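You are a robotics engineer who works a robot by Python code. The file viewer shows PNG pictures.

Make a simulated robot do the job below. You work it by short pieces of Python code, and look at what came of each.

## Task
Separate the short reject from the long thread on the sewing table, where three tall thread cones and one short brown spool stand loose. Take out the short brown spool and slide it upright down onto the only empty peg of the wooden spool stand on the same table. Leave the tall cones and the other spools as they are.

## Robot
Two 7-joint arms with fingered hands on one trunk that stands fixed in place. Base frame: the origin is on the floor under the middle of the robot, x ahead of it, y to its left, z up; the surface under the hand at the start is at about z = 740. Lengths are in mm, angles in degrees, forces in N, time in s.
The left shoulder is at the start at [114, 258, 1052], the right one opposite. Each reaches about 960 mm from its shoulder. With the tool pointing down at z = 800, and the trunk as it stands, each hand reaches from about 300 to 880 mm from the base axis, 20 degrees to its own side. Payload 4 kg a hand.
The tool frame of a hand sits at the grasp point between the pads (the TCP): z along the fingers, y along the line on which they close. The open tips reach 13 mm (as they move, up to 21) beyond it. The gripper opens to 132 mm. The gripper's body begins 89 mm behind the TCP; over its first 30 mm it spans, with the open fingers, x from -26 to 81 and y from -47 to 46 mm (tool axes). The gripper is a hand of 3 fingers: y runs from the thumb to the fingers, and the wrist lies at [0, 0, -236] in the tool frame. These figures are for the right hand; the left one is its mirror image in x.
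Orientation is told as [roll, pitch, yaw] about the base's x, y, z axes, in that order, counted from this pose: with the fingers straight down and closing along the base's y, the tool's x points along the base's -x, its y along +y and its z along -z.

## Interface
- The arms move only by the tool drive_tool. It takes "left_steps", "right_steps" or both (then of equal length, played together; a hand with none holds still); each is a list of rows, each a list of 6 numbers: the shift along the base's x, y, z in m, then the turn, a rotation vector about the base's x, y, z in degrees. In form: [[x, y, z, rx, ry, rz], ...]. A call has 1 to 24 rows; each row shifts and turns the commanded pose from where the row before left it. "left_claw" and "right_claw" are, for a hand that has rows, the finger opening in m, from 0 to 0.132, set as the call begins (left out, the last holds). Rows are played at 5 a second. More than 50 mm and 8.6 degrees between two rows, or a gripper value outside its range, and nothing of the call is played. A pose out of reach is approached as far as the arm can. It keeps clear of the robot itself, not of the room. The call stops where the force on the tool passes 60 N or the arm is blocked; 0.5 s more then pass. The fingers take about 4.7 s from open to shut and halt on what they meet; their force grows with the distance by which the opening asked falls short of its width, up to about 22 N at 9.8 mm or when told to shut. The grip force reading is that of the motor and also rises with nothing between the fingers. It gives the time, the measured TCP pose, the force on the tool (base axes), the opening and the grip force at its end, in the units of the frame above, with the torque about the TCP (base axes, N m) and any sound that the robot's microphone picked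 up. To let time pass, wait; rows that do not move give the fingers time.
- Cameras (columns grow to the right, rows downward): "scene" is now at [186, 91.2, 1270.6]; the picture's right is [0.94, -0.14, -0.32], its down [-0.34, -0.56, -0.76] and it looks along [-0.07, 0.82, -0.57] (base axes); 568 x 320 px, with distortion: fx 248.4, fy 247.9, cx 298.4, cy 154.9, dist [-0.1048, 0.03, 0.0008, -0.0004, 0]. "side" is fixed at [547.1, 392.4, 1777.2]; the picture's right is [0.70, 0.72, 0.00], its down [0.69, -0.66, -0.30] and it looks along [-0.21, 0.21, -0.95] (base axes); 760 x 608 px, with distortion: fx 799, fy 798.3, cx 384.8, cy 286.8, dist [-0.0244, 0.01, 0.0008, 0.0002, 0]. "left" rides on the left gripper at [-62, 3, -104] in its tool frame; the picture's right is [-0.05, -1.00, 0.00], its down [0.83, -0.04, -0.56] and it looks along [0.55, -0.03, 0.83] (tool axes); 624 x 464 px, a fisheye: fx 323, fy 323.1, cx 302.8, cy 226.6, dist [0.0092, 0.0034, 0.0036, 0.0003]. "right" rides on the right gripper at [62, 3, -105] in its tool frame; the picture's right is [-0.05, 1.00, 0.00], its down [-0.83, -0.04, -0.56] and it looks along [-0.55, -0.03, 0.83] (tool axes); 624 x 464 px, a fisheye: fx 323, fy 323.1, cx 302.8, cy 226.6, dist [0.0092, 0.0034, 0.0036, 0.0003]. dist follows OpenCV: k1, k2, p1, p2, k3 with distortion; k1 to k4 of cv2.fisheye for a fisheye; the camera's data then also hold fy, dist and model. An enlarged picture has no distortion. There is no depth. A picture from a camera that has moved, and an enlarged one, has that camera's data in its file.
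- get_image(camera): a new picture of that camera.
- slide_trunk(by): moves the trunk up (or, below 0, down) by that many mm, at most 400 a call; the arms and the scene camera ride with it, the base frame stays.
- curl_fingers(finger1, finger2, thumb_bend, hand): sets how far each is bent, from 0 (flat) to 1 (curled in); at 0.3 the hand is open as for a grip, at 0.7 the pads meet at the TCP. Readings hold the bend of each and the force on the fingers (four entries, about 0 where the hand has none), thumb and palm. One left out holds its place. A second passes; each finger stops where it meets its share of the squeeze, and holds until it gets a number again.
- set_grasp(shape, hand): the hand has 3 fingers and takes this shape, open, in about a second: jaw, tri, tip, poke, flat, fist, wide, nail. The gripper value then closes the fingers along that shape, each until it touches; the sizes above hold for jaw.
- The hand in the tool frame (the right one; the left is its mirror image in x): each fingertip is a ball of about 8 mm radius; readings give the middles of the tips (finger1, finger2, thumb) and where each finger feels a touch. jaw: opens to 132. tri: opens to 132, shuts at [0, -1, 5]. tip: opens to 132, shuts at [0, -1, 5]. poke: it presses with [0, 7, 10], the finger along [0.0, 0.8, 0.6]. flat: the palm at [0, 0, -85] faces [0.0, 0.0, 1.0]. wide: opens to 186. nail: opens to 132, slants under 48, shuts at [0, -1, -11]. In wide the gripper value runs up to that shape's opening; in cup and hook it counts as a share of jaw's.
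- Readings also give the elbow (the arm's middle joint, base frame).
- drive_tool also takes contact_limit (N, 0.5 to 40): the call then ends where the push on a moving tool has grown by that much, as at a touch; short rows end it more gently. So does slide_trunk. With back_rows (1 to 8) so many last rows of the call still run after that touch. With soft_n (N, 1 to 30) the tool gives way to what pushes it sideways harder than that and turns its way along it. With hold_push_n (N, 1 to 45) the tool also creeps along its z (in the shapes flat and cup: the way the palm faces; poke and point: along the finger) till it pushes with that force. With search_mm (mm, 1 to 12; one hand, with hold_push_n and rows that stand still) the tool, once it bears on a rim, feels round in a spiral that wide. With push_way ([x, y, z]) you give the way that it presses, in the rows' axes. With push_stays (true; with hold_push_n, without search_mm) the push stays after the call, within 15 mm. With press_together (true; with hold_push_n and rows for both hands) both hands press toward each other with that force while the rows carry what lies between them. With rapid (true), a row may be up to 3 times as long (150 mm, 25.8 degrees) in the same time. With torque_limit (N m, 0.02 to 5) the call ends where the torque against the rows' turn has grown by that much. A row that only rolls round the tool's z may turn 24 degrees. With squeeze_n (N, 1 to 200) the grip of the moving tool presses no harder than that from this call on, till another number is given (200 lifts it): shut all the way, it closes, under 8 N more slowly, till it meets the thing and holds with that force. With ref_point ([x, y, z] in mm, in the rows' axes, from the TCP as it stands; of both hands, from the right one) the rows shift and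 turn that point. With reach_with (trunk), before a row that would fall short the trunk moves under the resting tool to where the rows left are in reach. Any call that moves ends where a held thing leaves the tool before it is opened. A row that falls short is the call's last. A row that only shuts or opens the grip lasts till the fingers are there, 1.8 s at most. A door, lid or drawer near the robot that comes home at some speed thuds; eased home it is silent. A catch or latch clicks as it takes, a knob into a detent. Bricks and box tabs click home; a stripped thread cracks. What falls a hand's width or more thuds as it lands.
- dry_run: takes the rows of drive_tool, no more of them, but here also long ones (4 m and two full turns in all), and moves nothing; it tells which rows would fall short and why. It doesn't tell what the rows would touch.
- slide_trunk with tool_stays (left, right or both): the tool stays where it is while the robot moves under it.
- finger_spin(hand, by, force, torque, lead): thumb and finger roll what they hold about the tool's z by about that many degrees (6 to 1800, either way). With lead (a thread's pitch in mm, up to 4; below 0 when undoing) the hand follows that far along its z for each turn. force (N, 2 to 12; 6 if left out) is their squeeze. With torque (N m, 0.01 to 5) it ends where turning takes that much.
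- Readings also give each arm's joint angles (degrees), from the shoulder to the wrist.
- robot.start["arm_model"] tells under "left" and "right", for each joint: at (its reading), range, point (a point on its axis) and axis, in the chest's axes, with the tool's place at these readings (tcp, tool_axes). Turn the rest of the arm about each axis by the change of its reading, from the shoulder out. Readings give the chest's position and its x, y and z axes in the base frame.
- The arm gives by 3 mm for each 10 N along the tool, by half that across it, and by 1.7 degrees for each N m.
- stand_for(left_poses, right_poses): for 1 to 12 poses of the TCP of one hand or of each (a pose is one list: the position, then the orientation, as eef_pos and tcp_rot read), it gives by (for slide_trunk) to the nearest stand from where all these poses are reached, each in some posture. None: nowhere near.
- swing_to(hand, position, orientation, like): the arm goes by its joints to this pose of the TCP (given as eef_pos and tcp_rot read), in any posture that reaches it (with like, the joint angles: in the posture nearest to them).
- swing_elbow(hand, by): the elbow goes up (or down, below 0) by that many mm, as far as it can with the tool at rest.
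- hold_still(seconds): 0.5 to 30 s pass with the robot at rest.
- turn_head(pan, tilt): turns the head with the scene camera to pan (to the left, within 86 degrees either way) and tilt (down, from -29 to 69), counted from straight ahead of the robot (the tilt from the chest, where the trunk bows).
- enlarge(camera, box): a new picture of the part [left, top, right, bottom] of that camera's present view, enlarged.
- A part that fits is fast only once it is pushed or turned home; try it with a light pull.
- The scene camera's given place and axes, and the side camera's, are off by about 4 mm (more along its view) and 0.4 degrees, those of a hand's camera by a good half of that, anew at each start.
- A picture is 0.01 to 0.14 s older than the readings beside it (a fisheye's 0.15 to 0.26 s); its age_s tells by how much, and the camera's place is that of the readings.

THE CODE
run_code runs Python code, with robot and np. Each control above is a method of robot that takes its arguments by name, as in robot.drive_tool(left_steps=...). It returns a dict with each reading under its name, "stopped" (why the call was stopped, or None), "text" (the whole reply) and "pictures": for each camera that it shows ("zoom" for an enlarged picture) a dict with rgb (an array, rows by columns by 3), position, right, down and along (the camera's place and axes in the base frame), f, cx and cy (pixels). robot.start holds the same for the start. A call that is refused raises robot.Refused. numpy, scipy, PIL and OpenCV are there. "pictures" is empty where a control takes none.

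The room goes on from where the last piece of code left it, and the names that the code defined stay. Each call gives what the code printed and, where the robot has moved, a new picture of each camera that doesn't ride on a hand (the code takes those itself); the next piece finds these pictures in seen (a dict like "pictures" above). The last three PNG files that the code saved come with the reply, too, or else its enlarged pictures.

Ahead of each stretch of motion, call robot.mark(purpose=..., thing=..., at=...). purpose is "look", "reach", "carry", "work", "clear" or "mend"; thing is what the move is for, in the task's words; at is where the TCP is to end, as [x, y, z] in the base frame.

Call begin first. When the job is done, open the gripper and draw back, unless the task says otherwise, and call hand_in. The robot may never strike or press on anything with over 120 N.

Request:
begin()

```text
The code runs in /workdir/runs/start0.
clock: 0.0
left_eef_pos: [351.5, 443.6, 998.2]
left_tcp_rot: [0.0, 0.0, 0.1]
left_force: [0.6, 0.3, -1.0]
left_ft_torque: [0.01, -0.04, 0.0]
left_gripper_width: 131.9
left_gripper_force: 0.1
left_shape: jaw
left_bend: [0.3, 0.3, 0.3]
left_finger forces: [0.0, 0.0, 0.1, 0.0, 0.0, 0.1]
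left_fingertips: [[-12.0, 73.6, 5.8], [12.0, 73.7, 4.8], [0.1, -74.5, 4.5]]
left_joint angles: [66.2, 129.1, -33.4, 123.7, -57.6, 92.1, -81.8]
left_elbow: [-14.0, 534.5, 1207.1]
right_eef_pos: [539.3, 64.2, 1014.4]
right_tcp_rot: [0.0, 0.1, 0.1]
right_force: [-0.7, -0.1, 1.1]
right_ft_torque: [0.02, -0.04, 0.02]
right_gripper_width: 131.8
right_gripper_force: 0.0
right_shape: jaw
right_bend: [0.3, 0.3, 0.3]
right_finger forces: [0.0, 0.1, 0.0, 0.1, 0.1, 0.0]
right_fingertips: [[11.7, 74.5, 5.4], [-11.8, 74.3, 5.0], [0.1, -74.5, 3.0]]
right_joint angles: [125.7, 10.2, -82.4, 76.4, -75.7, 103.9, 159.1]
right_elbow: [437.4, -286.3, 1154.7]
trunk travel left (down, up): [-106.0, 356.0]
chest position: [80.2, 2.4, 1063.1]
chest axes: [[0.9473, -0.0002, -0.3203], [-0.0004, 1.0, -0.0019], [0.3203, 0.0019, 0.9473]]
head pan, tilt: [81.7, 34.1]
at 0 s; pictures: scene, side
```

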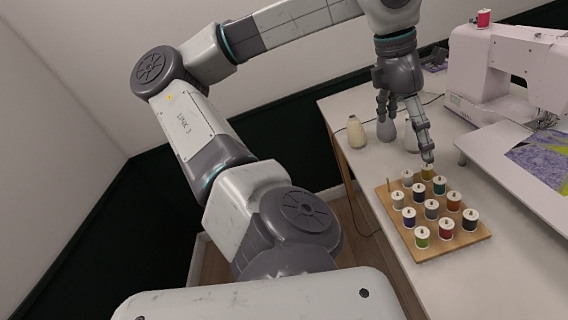

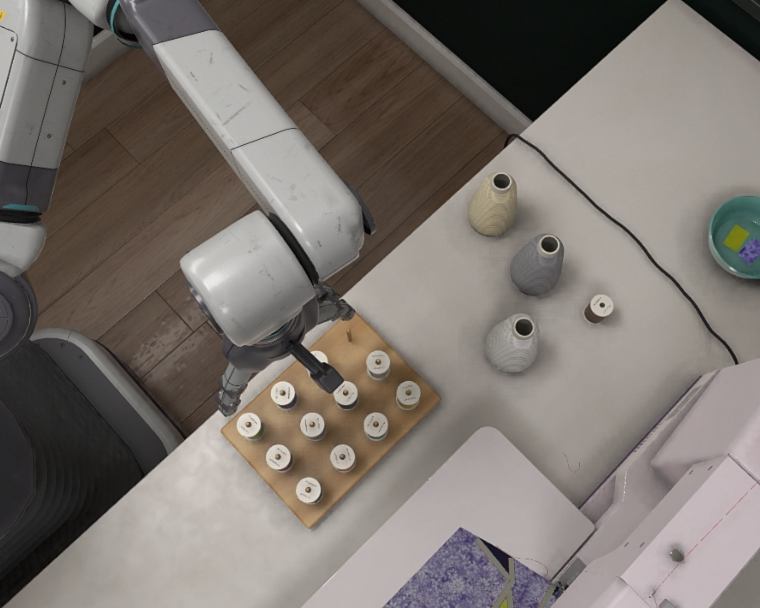

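```python
from PIL import Image
import cv2, json
print(robot.start.keys())
print(robot.start['arm_model'])
def sv(p,name): Image.fromarray(p['rgb']).save(name)
def meta(p): return {k:v for k,v in p.items() if k!='rgb'}
for k,p in robot.start['pictures'].items(): print(k,meta(p))
z1=robot.enlarge(camera='side',box=[560,275,640,339])['pictures']['zoom']; sv(z1,'z1.png'); print(meta(z1), z1['rgb'].shape)
z2=robot.enlarge(camera='side',box=[310,300,430,396])['pictures']['zoom']; sv(z2,'z2.png'); print(meta(z2))
L0=robot.get_image(camera='left')['pictures']['left']; sv(L0,'l0.png'); print(meta(L0))
```

```text
dict_keys(['stopped', 'text', 'clock', 'left_eef_pos', 'left_tcp_rot', 'left_force', 'left_ft_torque', 'left_gripper_width', 'left_gripper_force', 'left_shape', 'left_bend', 'left_finger forces', 'left_fingertips', 'left_joint angles', 'left_elbow', 'right_eef_pos', 'right_tcp_rot', 'right_force', 'right_ft_torque', 'right_gripper_width', 'right_gripper_force', 'right_shape', 'right_bend', 'right_finger forces', 'right_fingertips', 'right_joint angles', 'right_elbow', 'trunk travel left (down, up)', 'chest position', 'chest axes', 'head pan, tilt', 'pictures', 'arm_model'])
{'left': {'at': [66.22, 129.13, -33.41, 123.72, -57.61, 92.1, -81.75], 'range': [[-66.0, 170.0], [-23.0, 147.0], [-147.0, 147.0], [2.0, 144.0], [-164.0, 164.0], [-115.0, 115.0], [-172.0, 172.0]], 'point': [[35.0, 182.6, 0.2], [35.0, 256.2, 0.3], [-24.0, 335.1, 26.1], [-138.8, 530.3, 105.1], [-31.2, 539.8, 164.4], [194.1, 439.4, 251.0], [212.0, 439.6, 199.0]], 'axis': [[0.0006, -1.0, -0.0018], [0.3992, -0.0014, 0.9169], [0.5791, -0.7749, -0.2533], [0.3736, 0.5284, -0.7624], [-0.9242, 0.1417, -0.3546], [0.1331, 0.9899, 0.0487], [-0.3239, -0.003, 0.9461]], 'slides': [False, False, False, False, False,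 False, False], 'tcp': [270.7, 440.1, 27.4], 'tool_axes': [[-0.9461, -0.0018, -0.3239], [-0.0027, 1.0, 0.0023], [0.3239, 0.003, -0.9461]]}, 'right': {'at': [125.71, 10.17, -82.37, 76.37, -75.72, 103.92, 159.05], 'range': [[-66.0, 170.0], [-23.0, 147.0], [-147.0, 147.0], [2.0, 144.0], [-164.0, 164.0], [-115.0, 115.0], [-172.0, 172.0]], 'point': [[35.3, -186.6, -0.5], [35.3, -260.2, -0.6], [116.5, -278.2, 58.2], [307.9, -289.6, 202.2], [361.6, -194.3, 259.1], [367.0, 58.3, 326.1], [384.8, 58.5, 274.1]], 'axis': [[0.0006, -1.0, -0.0018], [0.5872, 0.0018, -0.8094], [0.7968, -0.1772, 0.5777], [-0.6009, -0.1324, 0.7883], [0.2491, 0.906, 0.3421], [-0.8842, 0.3569, -0.3012], [0.3235, 0.0028, -0.9462]], 'slides': [False, False, False, False, False, False, False], 'tcp': [443.5, 59.0, 102.5], 'tool_axes': [[-0.9462, -0.0006, -0.3235], [-0.0015, 1.0, 0.0025], [0.3235, 0.0028, -0.9462]]}}
scene {'position': array([ 186. ,   91.2, 1270.6]), 'right': array([ 0.9374, -0.145 , -0.3167]), 'down': array([-0.3419, -0.556 , -0.7576]), 'along': array([-0.0663,  0.8184, -0.5708]), 'f': 248.4, 'cx': 298.4, 'cy': 154.9, 'fy': 247.9, 'dist': array([-0.1048,  0.03  ,  0.0008, -0.0004,  0.    ]), 'model': 'radial', 'age_s': 0.035}
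right {'position': array([ 475.8,   65.9, 1117.9]), 'right': array([ 0.0505,  0.9987, -0.0018]), 'down': array([ 0.8307, -0.0411,  0.5553]), 'along': array([ 0.5545, -0.0296, -0.8316]), 'f': 323.0, 'cx': 302.8, 'cy': 226.6, 'fy': 323.1, 'dist': array([0.0092, 0.0034, 0.0036, 0.0003]), 'model': 'fisheye', 'age_s': 0.188}
left {'position': array([ 412.4,  447.4, 1102.5]), 'right': array([ 0.0534, -0.9985,  0.0021]), 'down': array([-0.8302, -0.0432,  0.5558]), 'along': array([-0.5549, -0.0314, -0.8314]), 'f': 323.0, 'cx': 302.8, 'cy': 226.6, 'fy': 323.1, 'dist': array([0.0092, 0.0034, 0.0036, 0.0003]), 'model': 'fisheye', 'age_s': 0.228}
side {'position': array([ 547.1,  392.4, 1777.2]), 'right': array([0.6957, 0.7183, 0.    ]), 'down': array([ 0.6854, -0.6638, -0.2993]), 'along': array([-0.215 ,  0.2082, -0.9542]), 'f': 799.0, 'cx': 384.8, 'cy': 286.8, 'fy': 798.3, 'dist': array([-0.0244,  0.01  ,  0.0008,  0.0002,  0.    ]), 'model': 'radial', 'age_s': 0.062}
{'position': array([ 547.1,  392.4, 1777.2]), 'right': array([0.6957, 0.7183, 0.    ]), 'down': array([ 0.6854, -0.6638, -0.2993]), 'along': array([-0.215 ,  0.2082, -0.9542]), 'f': 7550.4, 'cx': -1657.3, 'cy': 112.5, 'age_s': 0.062} (607, 760, 3)
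{'position': array([ 547.1,  392.4, 1777.2]), 'right': array([0.6957, 0.7183, 0.    ]), 'down': array([ 0.6854, -0.6638, -0.2993]), 'along': array([-0.215 ,  0.2082, -0.9542]), 'f': 5044.8, 'cx': 473.5, 'cy': -83.4, 'age_s': 0.062}
{'position': array([ 412.4,  447.4, 1102.5]), 'right': array([ 0.0534, -0.9985,  0.0021]), 'down': array([-0.8302, -0.0432,  0.5558]), 'along': array([-0.5549, -0.0314, -0.8314]), 'f': 323.0, 'cx': 302.8, 'cy': 226.6, 'fy': 323.1, 'dist': array([0.0092, 0.0034, 0.0036, 0.0003]), 'model': 'fisheye', 'age_s': 0.228}
at 0 s; pictures: z1.png, z2.png, l0.png
```

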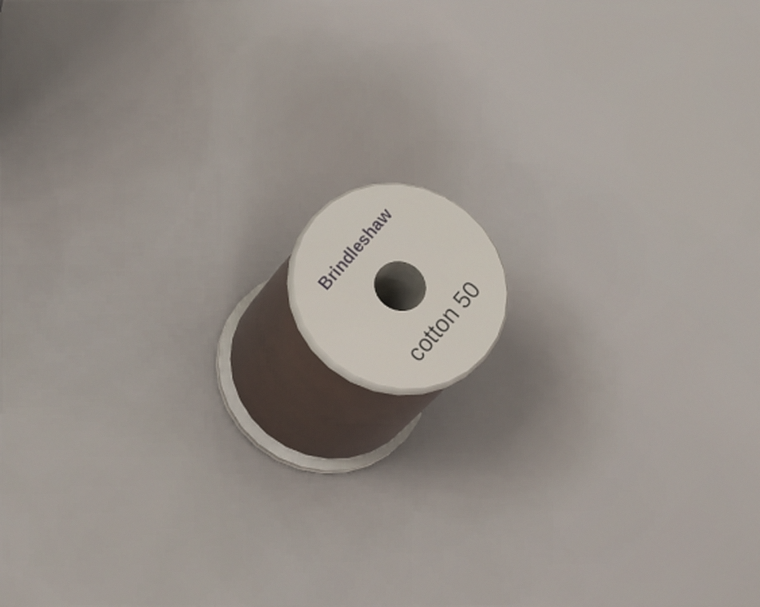

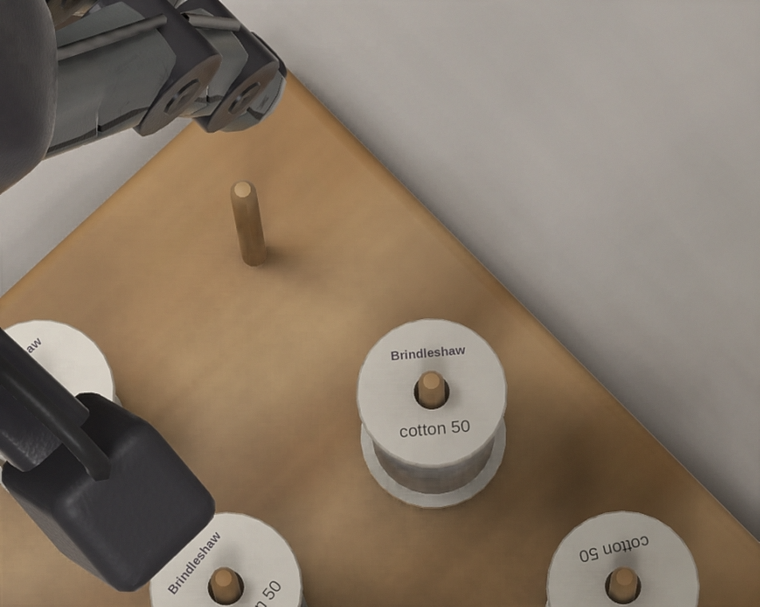

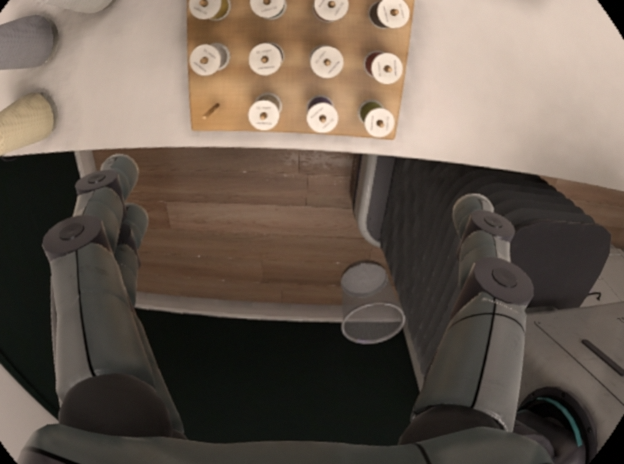

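```python
def ray(p,uv):
    uv=np.array(uv,float).reshape(-1,1,2)
    K=np.array([[p['f'],0,p['cx']],[0,p.get('fy',p['f']),p['cy']],[0,0,1]])
    if p.get('model')=='fisheye':
        n=cv2.fisheye.undistortPoints(uv,K,np.array(p['dist'],float))
    elif 'dist' in p:
        n=cv2.undistortPointsIter(uv,K,np.array(p['dist'],float),None,None,(3,100,1e-9))
    else:
        n=cv2.undistortPoints(uv,K,None)
    n=n.reshape(-1,2)
    d=n[:,0:1]*p['right']+n[:,1:2]*p['down']+p['along']
    d/=np.linalg.norm(d,axis=1,keepdims=True)
    return d[0] if len(d)==1 else d
def proj(p,X):
    X=np.array(X,float).reshape(-1,3)-p['position']
    c=np.stack([X@p['right'],X@p['down'],X@p['along']],1)
    K=np.array([[p['f'],0,p['cx']],[0,p.get('fy',p['f']),p['cy']],[0,0,1]])
    if p.get('model')=='fisheye':
        u,_=cv2.fisheye.projectPoints(c.reshape(-1,1,3),np.zeros(3),np.zeros(3),K,np.array(p['dist'],float))
    else:
        u,_=cv2.projectPoints(c,np.zeros(3),np.zeros(3),K,np.array(p['dist'],float) if 'dist' in p else None)
    return u.reshape(-1,2).squeeze()
def onz(p,uv,z):
    d=ray(p,uv); return p['position']+d*((z-p['position'][2])/d[...,2])[...,None]
def tri(obs):
    A=np.zeros((3,3));b=np.zeros(3)
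    for p,uv in obs:
        d=ray(p,uv);M=np.eye(3)-np.outer(d,d);A+=M;b+=M@p['position']
    X=np.linalg.solve(A,b)
    return X,[round(float(np.linalg.norm(np.cross(X-p['position'],ray(p,uv)))),2) for p,uv in obs]
np.set_printoptions(precision=2,suppress=True)
S0=robot.start['pictures']['side']; C0=robot.start['pictures']['scene']
print('spool base',onz(z1,(322,366),740))
for z in (775,780,785,790): print('top',z,onz(z1,(399,286),z), np.linalg.norm(onz(z1,(289,286),z)-onz(z1,(507,286),z)))
for z in (750,755,760): print('peg base',onz(z2,(254,256),z))
for z in (800,805,810): print('peg top',onz(z2,(243,189),z))
for n,uv in dict(c1=(502,181),c2=(549,244),c3=(524,326)).items(): print(n,onz(S0,uv,850))
z3=robot.enlarge(camera='scene',box=[370,155,450,215])['pictures']['zoom']; sv(z3,'z3.png')
z4=robot.enlarge(camera='left',box=[170,30,300,140])['pictures']['zoom']; sv(z4,'z4.png')
z5=robot.enlarge(camera='scene',box=[335,85,465,175])['pictures']['zoom']; sv(z5,'z5.png')
```

```text
spool base [536.76 794.92 740.  ]
top 775 [536.9 797.6 775. ] 30.107337987972073
top 780 [536.95 795.58 780.  ] 29.95713175175188
top 785 [537.   793.55 785.  ] 29.806925515531766
top 790 [537.05 791.53 790.  ] 29.656719279311574
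peg base [337.14 531.87 750.  ]
peg base [338.16 531.19 755.  ]
peg base [339.18 530.51 760.  ]
peg top [335.84 532.92 800.  ]
peg top [336.92 532.2  805.  ]
peg top [338.01 531.48 810.  ]
c1 [340.46 799.75 850.  ]
c2 [439.67 779.46 850.  ]
c3 [489.62 680.27 850.  ]
at 0 s; pictures: z3.png, z4.png, z5.png
```

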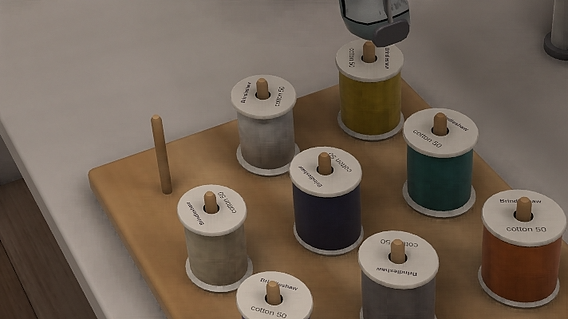

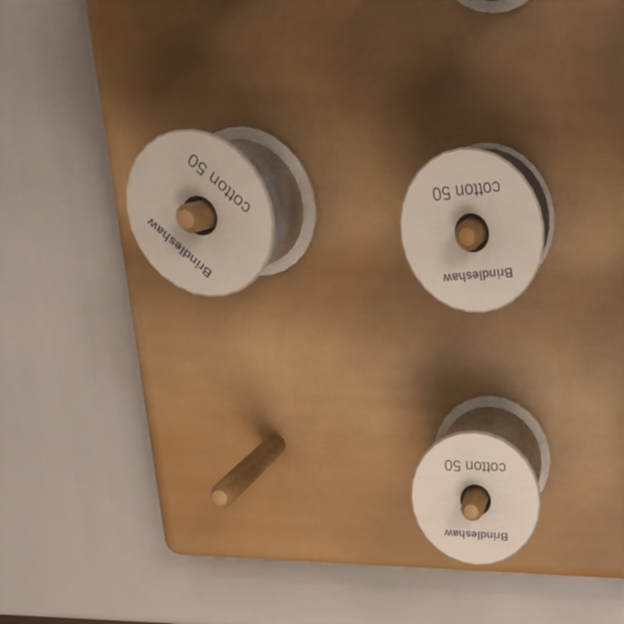

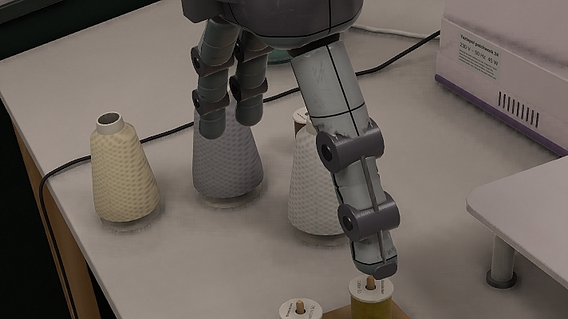

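```python
print('peg top',tri([(z2,(243,189)),(z3,(156.3,117.5)),(z4,(220,497))]))
print('peg top s/l',tri([(z2,(243,189)),(z4,(220,497))]), tri([(z3,(156.3,117.5)),(z4,(220,497))]),tri([(z2,(243,189)),(z3,(156.3,117.5))]))
print('peg base',tri([(z2,(254,256)),(z3,(167,191)),(z4,(275,443))]))
print('nb +x peg top',tri([(z2,(431,380)),(z3,(262,80)),(z4,(186,217))]))
print('nb +x spool top',tri([(z2,(432,392)),(z3,(263.5,95)),(z4,(199,215))]))
print('nb -y peg top',tri([(z3,(209,194)),(z4,(472,511))]))
print('nb -y spool top',tri([(z3,(212,209)),(z4,(475,500))]))
print('cone1 top',tri([(S0,(502,181)),(z5,(108,119))]))
print('bore',np.linalg.norm(onz(z1,(374,286),782)-onz(z1,(426,286),782)),'peg',np.linalg.norm(onz(z2,(234,215),790)-onz(z2,(260,212),790)))
z6=robot.enlarge(camera='side',box=[440,150,760,406])['pictures']['zoom']; sv(z6,'z6.png')
R0=robot.start['pictures']['right']; sv(R0,'r0.png')
z7=robot.enlarge(camera='scene',box=[300,0,568,200])['pictures']['zoom']; sv(z7,'z7.png')
```

```text
peg top (array([335.43, 534.32, 803.06]), [2.07, 1.48, 3.5])
peg top s/l (array([343.25, 527.35, 837.45]), [0.71, 0.71]) (array([334.94, 536.26, 801.5 ]), [2.37, 2.37]) (array([336.15, 532.72, 802.57]), [0.29, 0.29])
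peg base (array([335.57, 534.37, 748.75]), [2.62, 0.93, 3.49])
nb +x peg top (array([389.75, 534.66, 802.33]), [2.1, 0.87, 2.91])
nb +x spool top (array([389.77, 534.75, 792.01]), [2.3, 0.96, 3.21])
nb -y peg top (array([334.57, 479.18, 802.78]), [1.51, 1.51])
nb -y spool top (array([334.74, 479.31, 792.46]), [1.89, 1.89])
cone1 top (array([340.26, 800.86, 846.77]), [0.56, 0.56])
bore 7.131406244852069 peg 5.2637546831226185
at 0 s; pictures: z6.png, r0.png, z7.png
```

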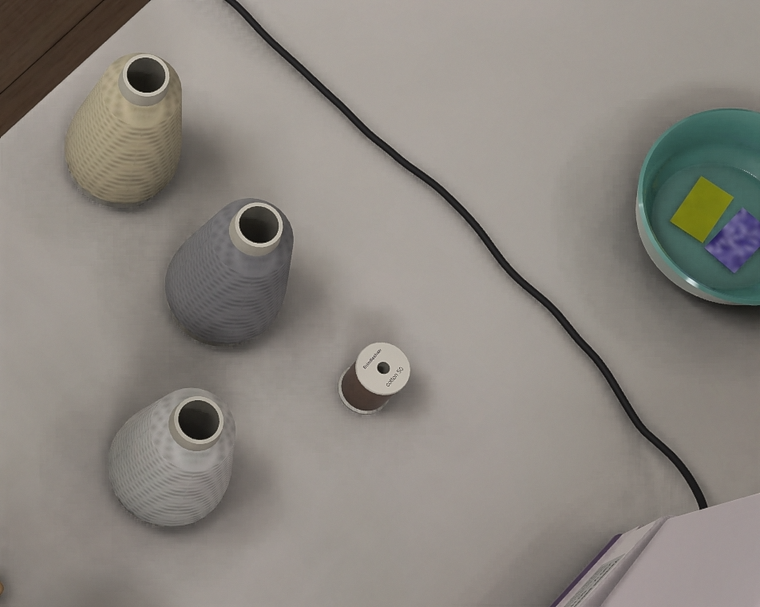

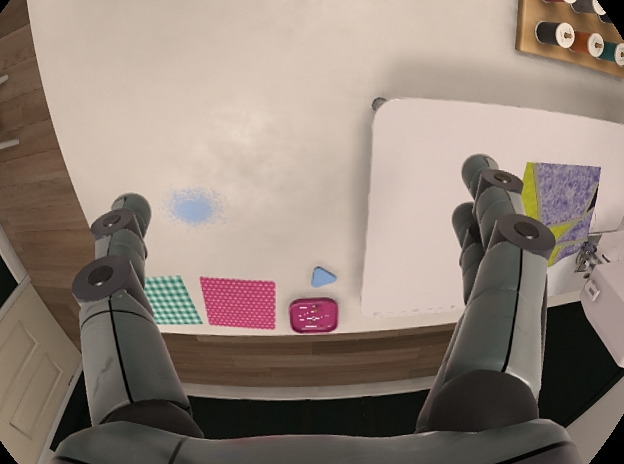

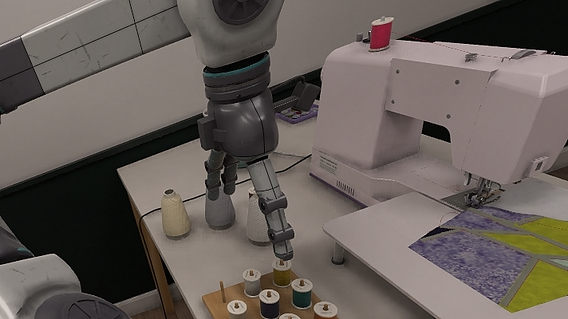

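```python
from scipy.spatial.transform import Rotation as Rot
from scipy.interpolate import CubicSpline
print('machine corner',onz(S0,(700,376),740),onz(S0,(580,508),740),onz(S0,(740,366),800), onz(S0,(722,457),1030),onz(S0,(760,420),1030))
print('cam in z7',proj(z7,L0['position']), proj(S0,L0['position']))
def Rof(rpy): return Rot.from_euler('xyz',rpy,degrees=True)
def Rtool(rpy): return Rof(rpy).as_matrix()@np.diag([-1,1,-1.])
def bez(P,t):
    P=[np.array(p,float) for p in P]
    while len(P)>1: P=[(1-t)*a+t*b for a,b in zip(P[:-1],P[1:])]
    return P[0]
def path(P,r0,r1,n,rot_end=1.0):
    T=np.linspace(0,1,400); Q=np.array([bez(P,t) for t in T]); s=np.r_[0,np.cumsum(np.linalg.norm(np.diff(Q,axis=0),axis=1))]
    u=np.linspace(0,1,n+1); e=0.35*u+0.65*(1-np.cos(np.pi*u))/2
    pts=np.stack([np.interp(e*s[-1],s,Q[:,i]) for i in range(3)],1)
    rv=(Rof(r1)*Rof(r0).inv()).as_rotvec(degrees=True)
    er=np.clip(e/rot_end,0,1)
    rows=[list(map(float,np.r_[(pts[i+1]-pts[i])/1000,rv*(er[i+1]-er[i])])) for i in range(n)]
    return rows,pts
def show(r):
    for k in ('stopped','clock','left_eef_pos','left_tcp_rot','left_force','left_ft_torque','left_gripper_width','left_gripper_force','left_finger forces','left_fingertips','left_joint angles','left_elbow','chest position'): print(k,r.get(k))
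p0=np.array(robot.start['left_eef_pos']); r0=robot.start['left_tcp_rot']
rows,pts=path([p0,[480,690,1000],[537,795,960],[537,795,865]],r0,[0,0,45],14)
print(pts)
print(robot.dry_run(left_steps=rows+[[0,0,-0.09,0,0,0],[0,0,.14,0,0,0],[-.202,-.261,0,0,0,0],[0,0,-.13,0,0,0]])['text'])
print(robot.stand_for(left_poses=[[537,795,775,0,0,45],[537,795,920,0,0,45],[335,534,785,0,0,45],[335,534,900,0,0,45]])['text'])
```

```text
machine corner [691.12 831.54 740.  ] [692.81 592.16 740.  ] [709.75 852.07 800.  ] [ 713.35  664.38 1030.  ] [ 716.81  716.77 1030.  ]
cam in z7 [296.83 104.99] [321.52 372.08]
[[351.5  443.6  998.2 ]
 [358.49 457.01 998.26]
 [368.85 476.83 998.18]
 [382.31 502.59 997.76]
 [398.48 533.48 996.71]
 [416.81 568.42 994.65]
 [436.62 606.12 991.09]
 [457.15 645.06 985.43]
 [477.52 683.57 976.93]
 [496.7  719.72 964.69]
 [513.46 751.16 947.75]
 [526.21 774.97 925.87]
 [533.64 788.78 901.56]
 [536.49 794.05 880.07]
 [537.   795.   865.  ]]
every row is in reach
left fingertips at the last pose, as now bent (base frame): [[289.0, 594.0, 782.0], [272.0, 577.0, 782.0], [386.0, 480.0, 783.0]]
by: None
at 0 s; pictures: scene, side
```

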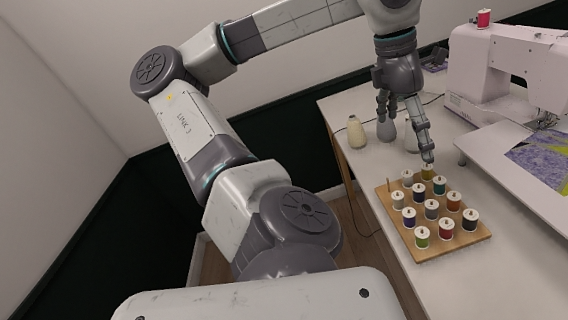

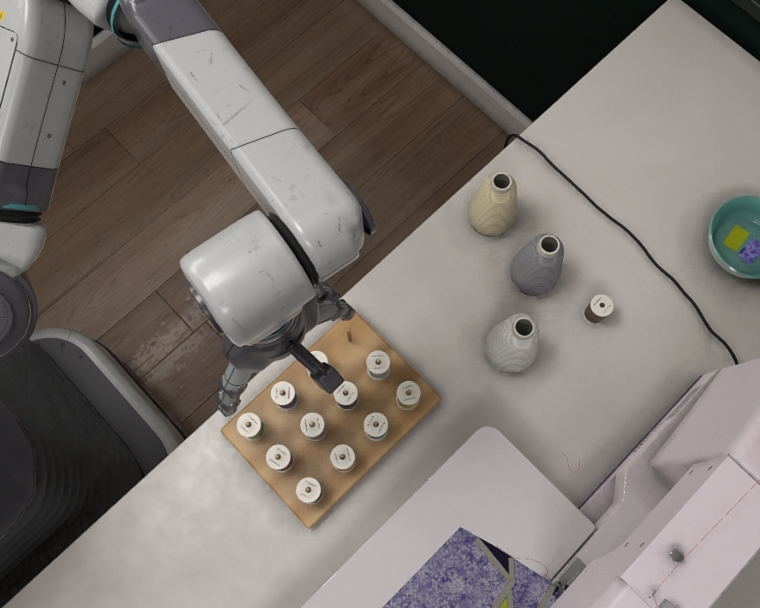

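```python
for P in [[537,795,775,0,0,45],[537,795,920,0,0,45],[335,534,785,0,0,45],[335,534,900,0,0,45],[537,795,775,0,0,0]]:
    r=robot.stand_for(left_poses=[P]); print(P,r['text'])
for ex in (0,10,20,30,40):
    print(ex,robot.dry_run(left_steps=rows+[[0,0,-0.09,0,0,0],[ex*.0006,ex*.0008,0,0,0,0]])['text'])
```

```text
[537, 795, 775, 0, 0, 45] by: -100.0
[537, 795, 920, 0, 0, 45] by: None
[335, 534, 785, 0, 0, 45] by: 0.0
[335, 534, 900, 0, 0, 45] by: 0.0
[537, 795, 775, 0, 0, 0] by: -100.0
0 every row is in reach
left fingertips at the last pose, as now bent (base frame): [[491.0, 855.0, 772.0], [474.0, 838.0, 772.0], [588.0, 741.0, 773.0]]
10 every row is in reach
left fingertips at the last pose, as now bent (base frame): [[497.0, 863.0, 772.0], [480.0, 846.0, 772.0], [594.0, 749.0, 773.0]]
20 every row is in reach
left fingertips at the last pose, as now bent (base frame): [[503.0, 871.0, 772.0], [486.0, 854.0, 772.0], [600.0, 757.0, 773.0]]
30 every row is in reach
left fingertips at the last pose, as now bent (base frame): [[509.0, 879.0, 772.0], [492.0, 862.0, 772.0], [606.0, 765.0, 773.0]]
40 left hand would fall short: row 16 (row 16: joint 1 at its end (1 is at the shoulder); short by 5.0 mm and 0.0 degrees; another posture of the arm reaches the last pose; with reach_with the robot looks for a place from which the rows are in reach)
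left fingertips at the last pose, as now bent (base frame): [[515.0, 887.0, 772.0], [498.0, 870.0, 772.0], [612.0, 773.0, 773.0]]
at 0 s; pictures: scene, side
```

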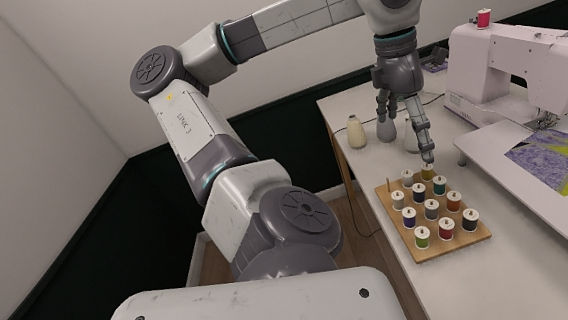

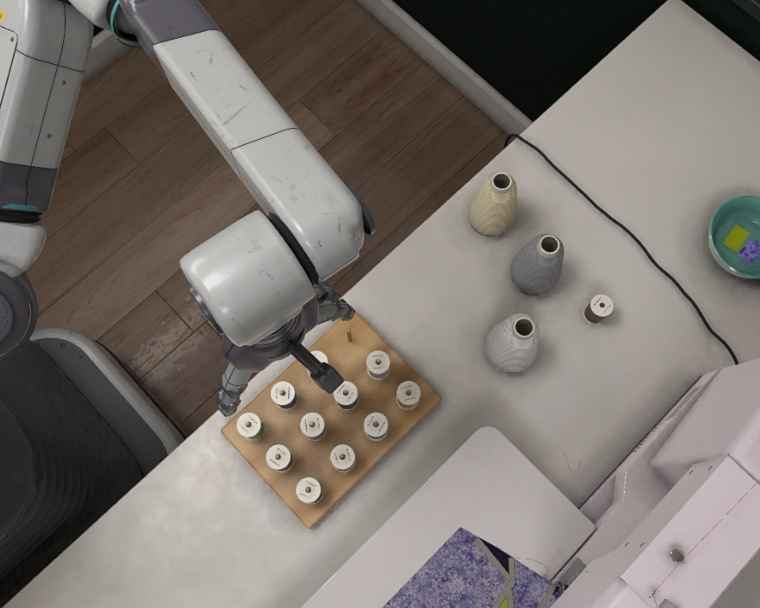

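```python
rows,pts=path([p0,[480,690,995],[537,795,960],[537,795,840]],r0,[0,0,45],15,rot_end=0.85)
print(pts, max(np.linalg.norm(np.array(rows)[:,:3],axis=1)))
print(robot.dry_run(left_steps=rows)['text'])
robot.mark(purpose='reach',thing='short brown spool',at=[537,795,778])
r=robot.drive_tool(left_steps=rows,left_claw=0.06); show(r); rA=r
LA=robot.get_image(camera='left')['pictures']['left']; sv(LA,'la.png')
u=proj(LA,[537,795,765]); print(u)
zA=robot.enlarge(camera='left',box=[int(u[0]-60),int(u[1]-60),int(u[0]+60),int(u[1]+60)])['pictures']['zoom']; sv(zA,'za.png'); print(meta(zA))
```

```text
[[351.5  443.6  998.2 ]
 [358.16 456.37 998.  ]
 [367.87 474.96 997.6 ]
 [380.43 498.99 996.83]
 [395.51 527.82 995.5 ]
 [412.69 560.58 993.28]
 [431.42 596.22 989.77]
 [451.06 633.52 984.39]
 [470.88 671.05 976.4 ]
 [490.02 707.14 964.77]
 [507.33 739.68 948.31]
 [521.31 765.85 926.29]
 [530.53 783.01 900.35]
 [535.1  791.48 875.07]
 [536.71 794.46 854.39]
 [537.   795.   840.  ]] 0.0431901668918798
every row is in reach
left fingertips at the last pose, as now bent (base frame): [[491.0, 855.0, 837.0], [474.0, 838.0, 837.0], [588.0, 741.0, 838.0]]
stopped None
clock 3.5
left_eef_pos [537.8, 795.4, 838.9]
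left_tcp_rot [-0.1, 0.2, 44.8]
left_force [0.3, -0.3, -0.6]
left_ft_torque [0.0, 0.0, -0.01]
left_gripper_width 59.4
left_gripper_force 0.1
left_finger forces [0.0, 0.1, 0.0, 0.0, 0.0, 0.0]
left_fingertips [[-11.8, 37.7, 6.5], [11.8, 38.0, 5.7], [-0.3, -38.8, 5.3]]
left_joint angles [-26.8, 113.8, 6.1, 39.4, -46.7, 79.2, -89.0]
left_elbow [233.3, 568.8, 1126.9]
chest position [82.1, 1.9, 1063.6]
[302.2  145.05]
{'position': array([579.4, 841.6, 944. ]), 'right': array([ 0.74, -0.67,  0.  ]), 'down': array([-0.56, -0.61,  0.56]), 'along': array([-0.37, -0.41, -0.83]), 'f': 1534.8, 'cx': 315.9, 'cy': 726.7, 'age_s': 0.222}
at 4 s; pictures: scene, side, la.png, za.png
```

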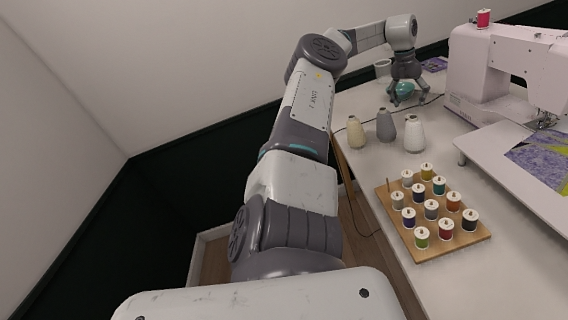

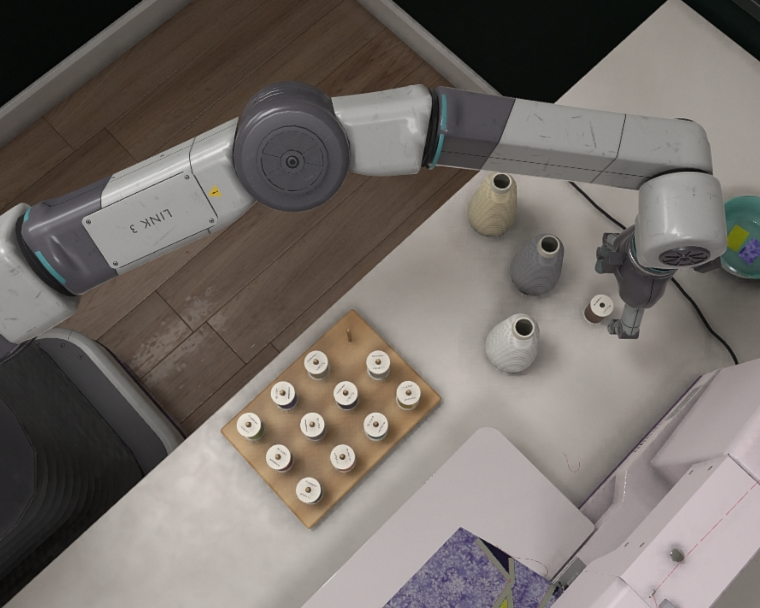

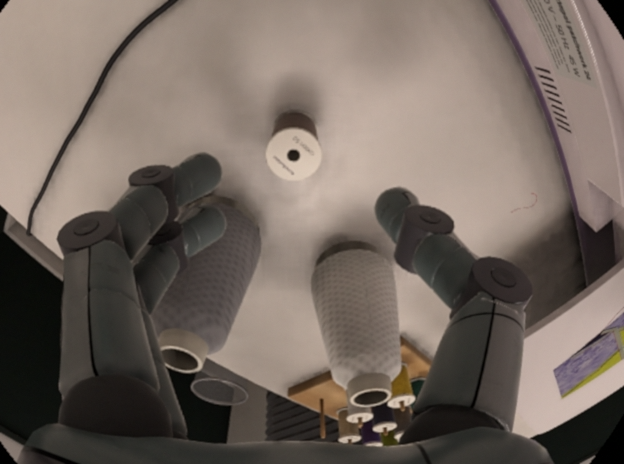

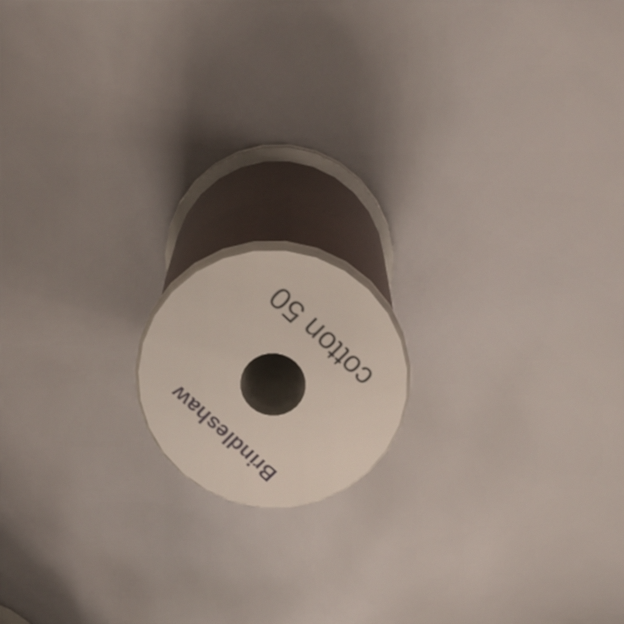

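```python
print(tri([(z1,(400,286)),(zA,(273,384))]))
for z in (778,780,782,784): print(z,onz(zA,(273,384),z),np.linalg.norm(onz(zA,(136,372),z)-onz(zA,(410,380),z)))
for z in (738,740,742): print(z,onz(zA,(280,256),z),np.linalg.norm(onz(zA,(165,252),z)-onz(zA,(395,260),z)))
def tipsW(r): return np.array(r['left_eef_pos'])+np.array(r['left_fingertips'])@Rtool(r['left_tcp_rot']).T
print(tipsW(rA))
zF=robot.enlarge(camera='left',box=[160,100,440,300])['pictures']['zoom']
im=zF['rgb'].copy()
def drawball(im,p,c,rad=8,col=(255,255,0)):
    d=c-p['position']; d/=np.linalg.norm(d); a=np.cross(d,[0,0,1]);a/=np.linalg.norm(a);b=np.cross(d,a)
    for t in np.linspace(0,2*np.pi,40):
        u=proj(p,c+rad*(a*np.cos(t)+b*np.sin(t))); cv2.circle(im,(int(round(u[0])),int(round(u[1]))),0,col,-1)
for c in tipsW(rA): drawball(im,zF,c)
Image.fromarray(im).resize((im.shape[1]*2,im.shape[0]*2)).save('zf.png')
zS=robot.enlarge(camera='scene',box=[360,70,450,150])['pictures']['zoom']; sv(zS,'zs.png')
zT=robot.enlarge(camera='side',box=[570,240,690,350])['pictures']['zoom']
im=zT['rgb'].copy()
for c in tipsW(rA): drawball(im,zT,c)
Image.fromarray(im).save('zt.png')
im=zS['rgb'].copy()
for c in tipsW(rA): drawball(im,zS,c)
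Image.fromarray(im).save('zs.png')
```

```text
(array([535.12, 796.68, 779.76]), [2.1, 2.1])
778 [532.61 796.89 778.  ] 30.935078197666986
780 [533.17 797.43 780.  ] 30.562366412152905
782 [533.74 797.97 782.  ] 30.189654626638827
784 [534.3  798.51 784.  ] 29.816942841124664
738 [534.3  798.61 738.  ] 30.82876563677578
740 [534.74 799.03 740.  ] 30.52945723253531
742 [535.18 799.45 742.  ] 30.23014882829484
[[519.6  830.44 832.29]
 [502.64 814.03 833.17]
 [565.35 768.06 833.67]]
at 4 s; pictures: zf.png, zt.png, zs.png
```

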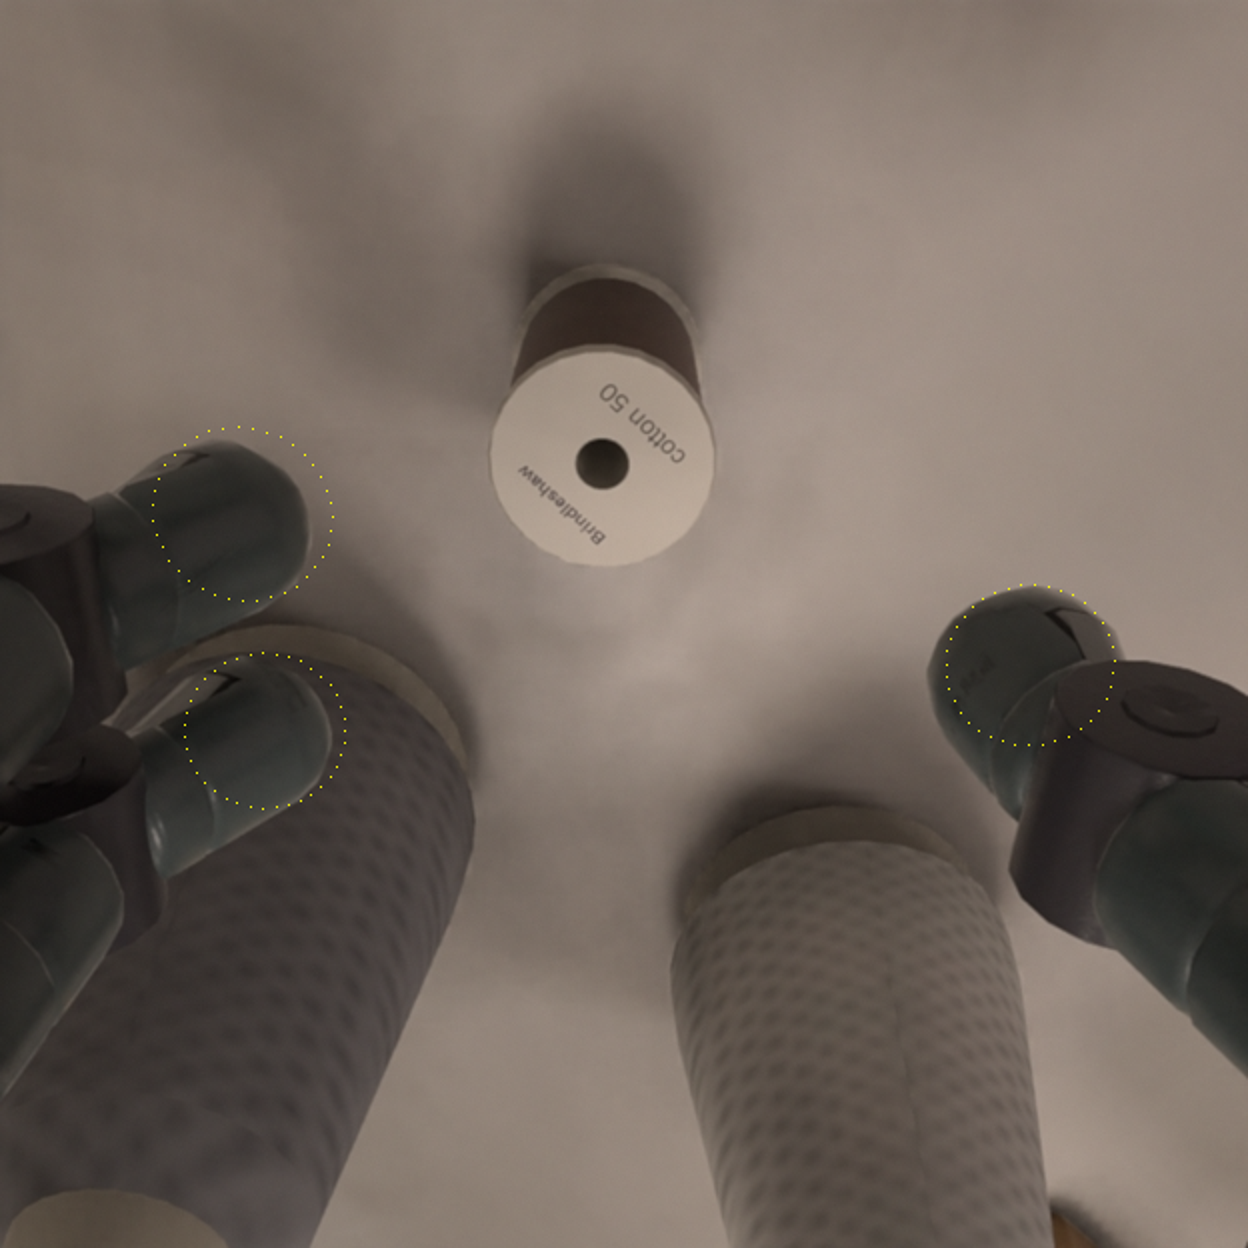

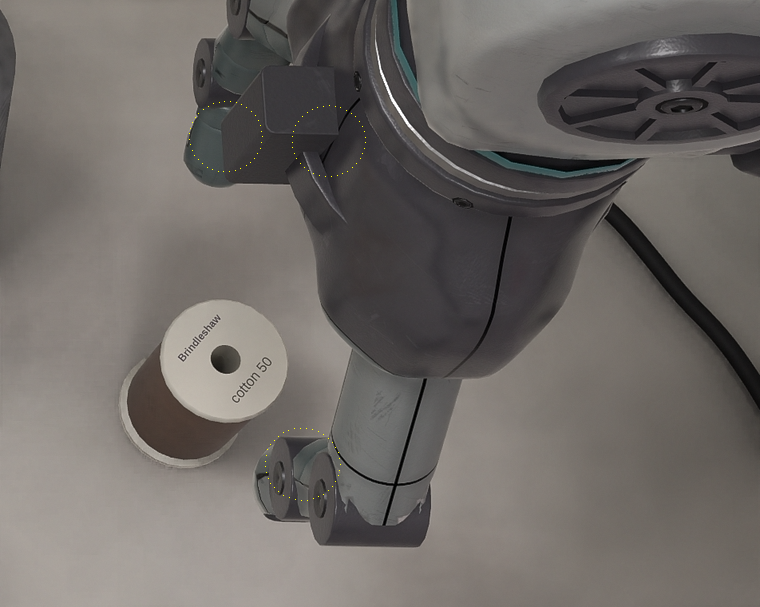

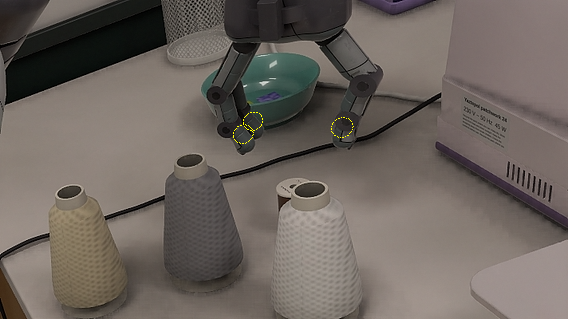

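```python
def line(d,n,rv=(0,0,0)):
    u=np.linspace(0,1,n+1); e=0.35*u+0.65*(1-np.cos(np.pi*u))/2
    return [list(map(float,np.r_[np.array(d,float)/1000,np.array(rv,float)]*k)) for k in np.diff(e)]
robot.mark(purpose='reach',thing='short brown spool',at=[536.5,796.5,774])
r=robot.drive_tool(left_steps=line([-1.2,1.1,-65],6),left_claw=0.044); show(r); rB=r
zB=robot.enlarge(camera='left',box=[200,130,400,330])['pictures']['zoom']
im=zB['rgb'].copy()
for c in tipsW(rB): drawball(im,zB,c)
Image.fromarray(im).save('zb.png')
zT=robot.enlarge(camera='side',box=[555,260,655,350])['pictures']['zoom']; sv(zT,'zt.png')
```

```text
stopped None
clock 6.1
left_eef_pos [533.5, 794.5, 776.4]
left_tcp_rot [-0.1, 0.2, 44.8]
left_force [-0.1, 0.6, -0.3]
left_ft_torque [0.01, 0.02, -0.03]
left_gripper_width 43.3
left_gripper_force 0.0
left_finger forces [0.0, 0.0, 0.1, 0.1, 0.0, 0.0]
left_fingertips [[-11.2, 29.5, 4.5], [12.1, 29.2, 5.5], [0.2, -31.0, 3.6]]
left_joint angles [-34.5, 112.2, 7.6, 41.0, -43.4, 72.5, -89.5]
left_elbow [237.5, 570.4, 1104.6]
chest position [81.9, 1.9, 1063.6]
at 6 s; pictures: scene, side, zb.png, zt.png
```

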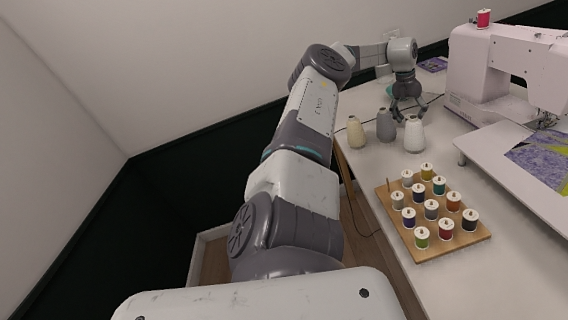

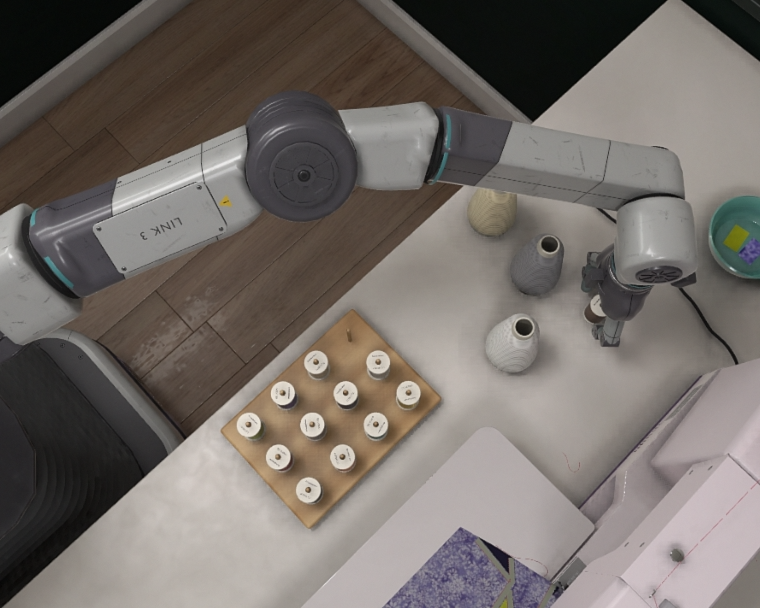

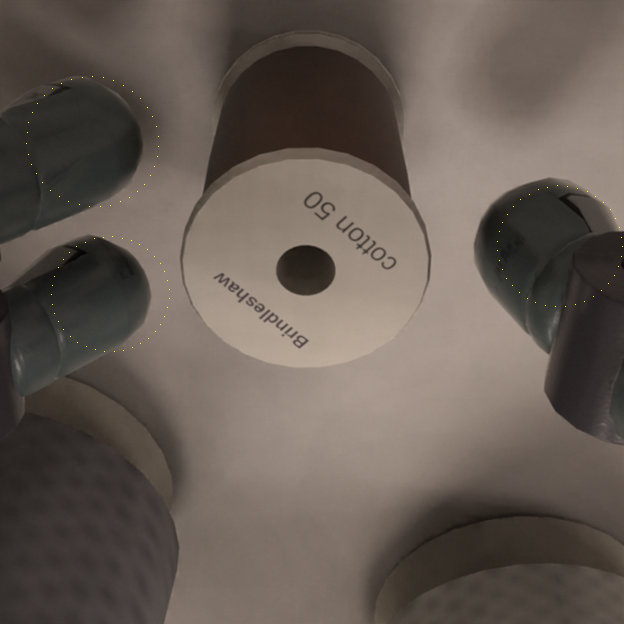

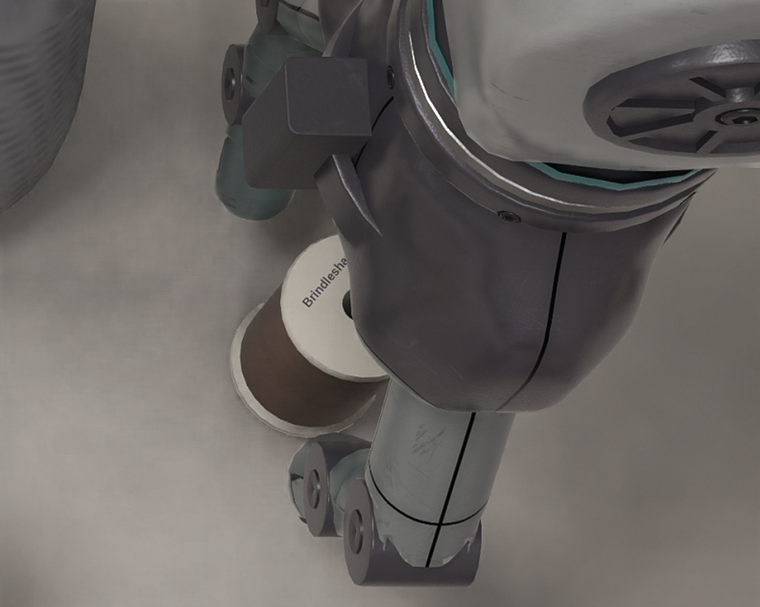

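```python
print(tri([(zA,(273,384)),(zB,(306,270))]))
def toTool(r,X): return (np.array(X)-np.array(r['left_eef_pos']))@Rtool(r['left_tcp_rot'])
for z in (780,782,784,786): 
    X=onz(zB,(306,270),z); print(z,X,toTool(rB,X),np.linalg.norm(onz(zB,(181,256),z)-onz(zB,(431,264),z)))
print(toTool(rB,zB['position']),toTool(rA,zA['position']),toTool(robot.start,L0['position']))
print(r['text'])
g=robot.get_image(camera='left'); print(g['text'])
```

```text
(array([536.55, 800.89, 792.45]), [0.17, 0.17])
780 [531.03 795.36 780.  ] [ 1.16  2.34 -3.6 ] 31.19266481779502
782 [531.9  796.27 782.  ] [-0.09  2.37 -5.6 ] 30.57129699273933
784 [532.76 797.17 784.  ] [-1.33  2.4  -7.61] 29.949929167683642
786 [533.62 798.08 786.  ] [-2.57  2.43 -9.61] 29.32856134262803
[ -61.28    3.85 -104.22] [ -61.7     3.29 -105.32] [ -60.91    3.69 -104.3 ]
clock: 6.1
left_eef_pos: [533.5, 794.5, 776.4]
left_tcp_rot: [-0.1, 0.2, 44.8]
left_force: [-0.1, 0.6, -0.3]
left_ft_torque: [0.01, 0.02, -0.03]
left_gripper_width: 43.3
left_gripper_force: 0.0
left_shape: jaw
left_bend: [0.57, 0.57, 0.57]
left_finger forces: [0.0, 0.0, 0.1, 0.1, 0.0, 0.0]
left_fingertips: [[-11.2, 29.5, 4.5], [12.1, 29.2, 5.5], [0.2, -31.0, 3.6]]
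left_joint angles: [-34.5, 112.2, 7.6, 41.0, -43.4, 72.5, -89.5]
left_elbow: [237.5, 570.4, 1104.6]
right_eef_pos: [539.1, 64.0, 1014.5]
right_tcp_rot: [0.0, 0.1, 0.1]
right_force: [-0.4, -0.4, -0.2]
right_ft_torque: [-0.02, 0.01, -0.01]
right_gripper_width: 131.8
right_gripper_force: 0.0
right_shape: jaw
right_bend: [0.3, 0.3, 0.3]
right_finger forces: [0.1, 0.0, 0.0, 0.1, 0.0, 0.0]
right_fingertips: [[11.7, 74.5, 5.4], [-11.8, 74.3, 5.0], [0.1, -74.5, 3.0]]
right_joint angles: [125.7, 10.3, -82.3, 76.7, -75.7, 103.9, 159.2]
right_elbow: [435.3, -287.1, 1158.0]
left joints allow a turn about the tool's z of: [80.0, -270.0]
trunk travel left (down, up): [-106.0, 356.0]
chest position: [81.9, 1.9, 1063.6]
chest axes: [[0.9472, -0.0009, -0.3206], [0.0, 1.0, -0.0027], [0.3206, 0.0026, 0.9472]]
head pan, tilt: [81.7, 34.1]
taken
at 6 s; pictures: none, as the robot has not moved
```

```python
robot.mark(purpose='reach',thing='short brown spool',at=[535,795,772])
r=robot.drive_tool(left_steps=[[0.0006,0.0003,-0.002,0,0,0]]*2+[[0]*6]*4,left_claw=0.0,squeeze_n=12); show(r); rC=r
print(r['text'][-400:])
zC=robot.enlarge(camera='left',box=[200,130,400,330])['pictures']['zoom']; sv(zC,'zc.png')
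zT=robot.enlarge(camera='side',box=[555,260,655,350])['pictures']['zoom']; sv(zT,'zt.png')
```

```text
stopped None
clock 7.7
left_eef_pos [535.5, 795.6, 772.9]
left_tcp_rot [-0.1, 0.2, 44.8]
left_force [-0.5, 0.0, 0.0]
left_ft_torque [-0.01, -0.01, 0.0]
left_gripper_width 21.7
left_gripper_force 8.7
left_finger forces [4.3, 3.3, 0.1, 0.1, 7.7, 0.0]
left_fingertips [[-11.9, 19.6, 5.9], [11.9, 17.2, 5.1], [-0.3, -18.9, 4.0]]
left_joint angles [-36.2, 112.5, 8.1, 40.1, -42.3, 72.3, -90.1]
left_elbow [240.8, 569.8, 1101.1]
chest position [82.1, 1.9, 1063.6]
8, 74.3, 5.0], [0.1, -74.5, 3.0]]
right_joint angles: [125.7, 10.3, -82.3, 76.6, -75.7, 103.9, 159.2]
right_elbow: [435.3, -287.1, 1158.0]
left joints allow a turn about the tool's z of: [80.0, -270.0]
trunk travel left (down, up): [-106.0, 356.0]
chest position: [82.1, 1.9, 1063.6]
chest axes: [[0.9471, -0.0009, -0.3208], [0.0, 1.0, -0.0028], [0.3208, 0.0026, 0.9471]]
head pan, tilt: [81.7, 34.1]
at 8 s; pictures: scene, side, zc.png, zt.png
```

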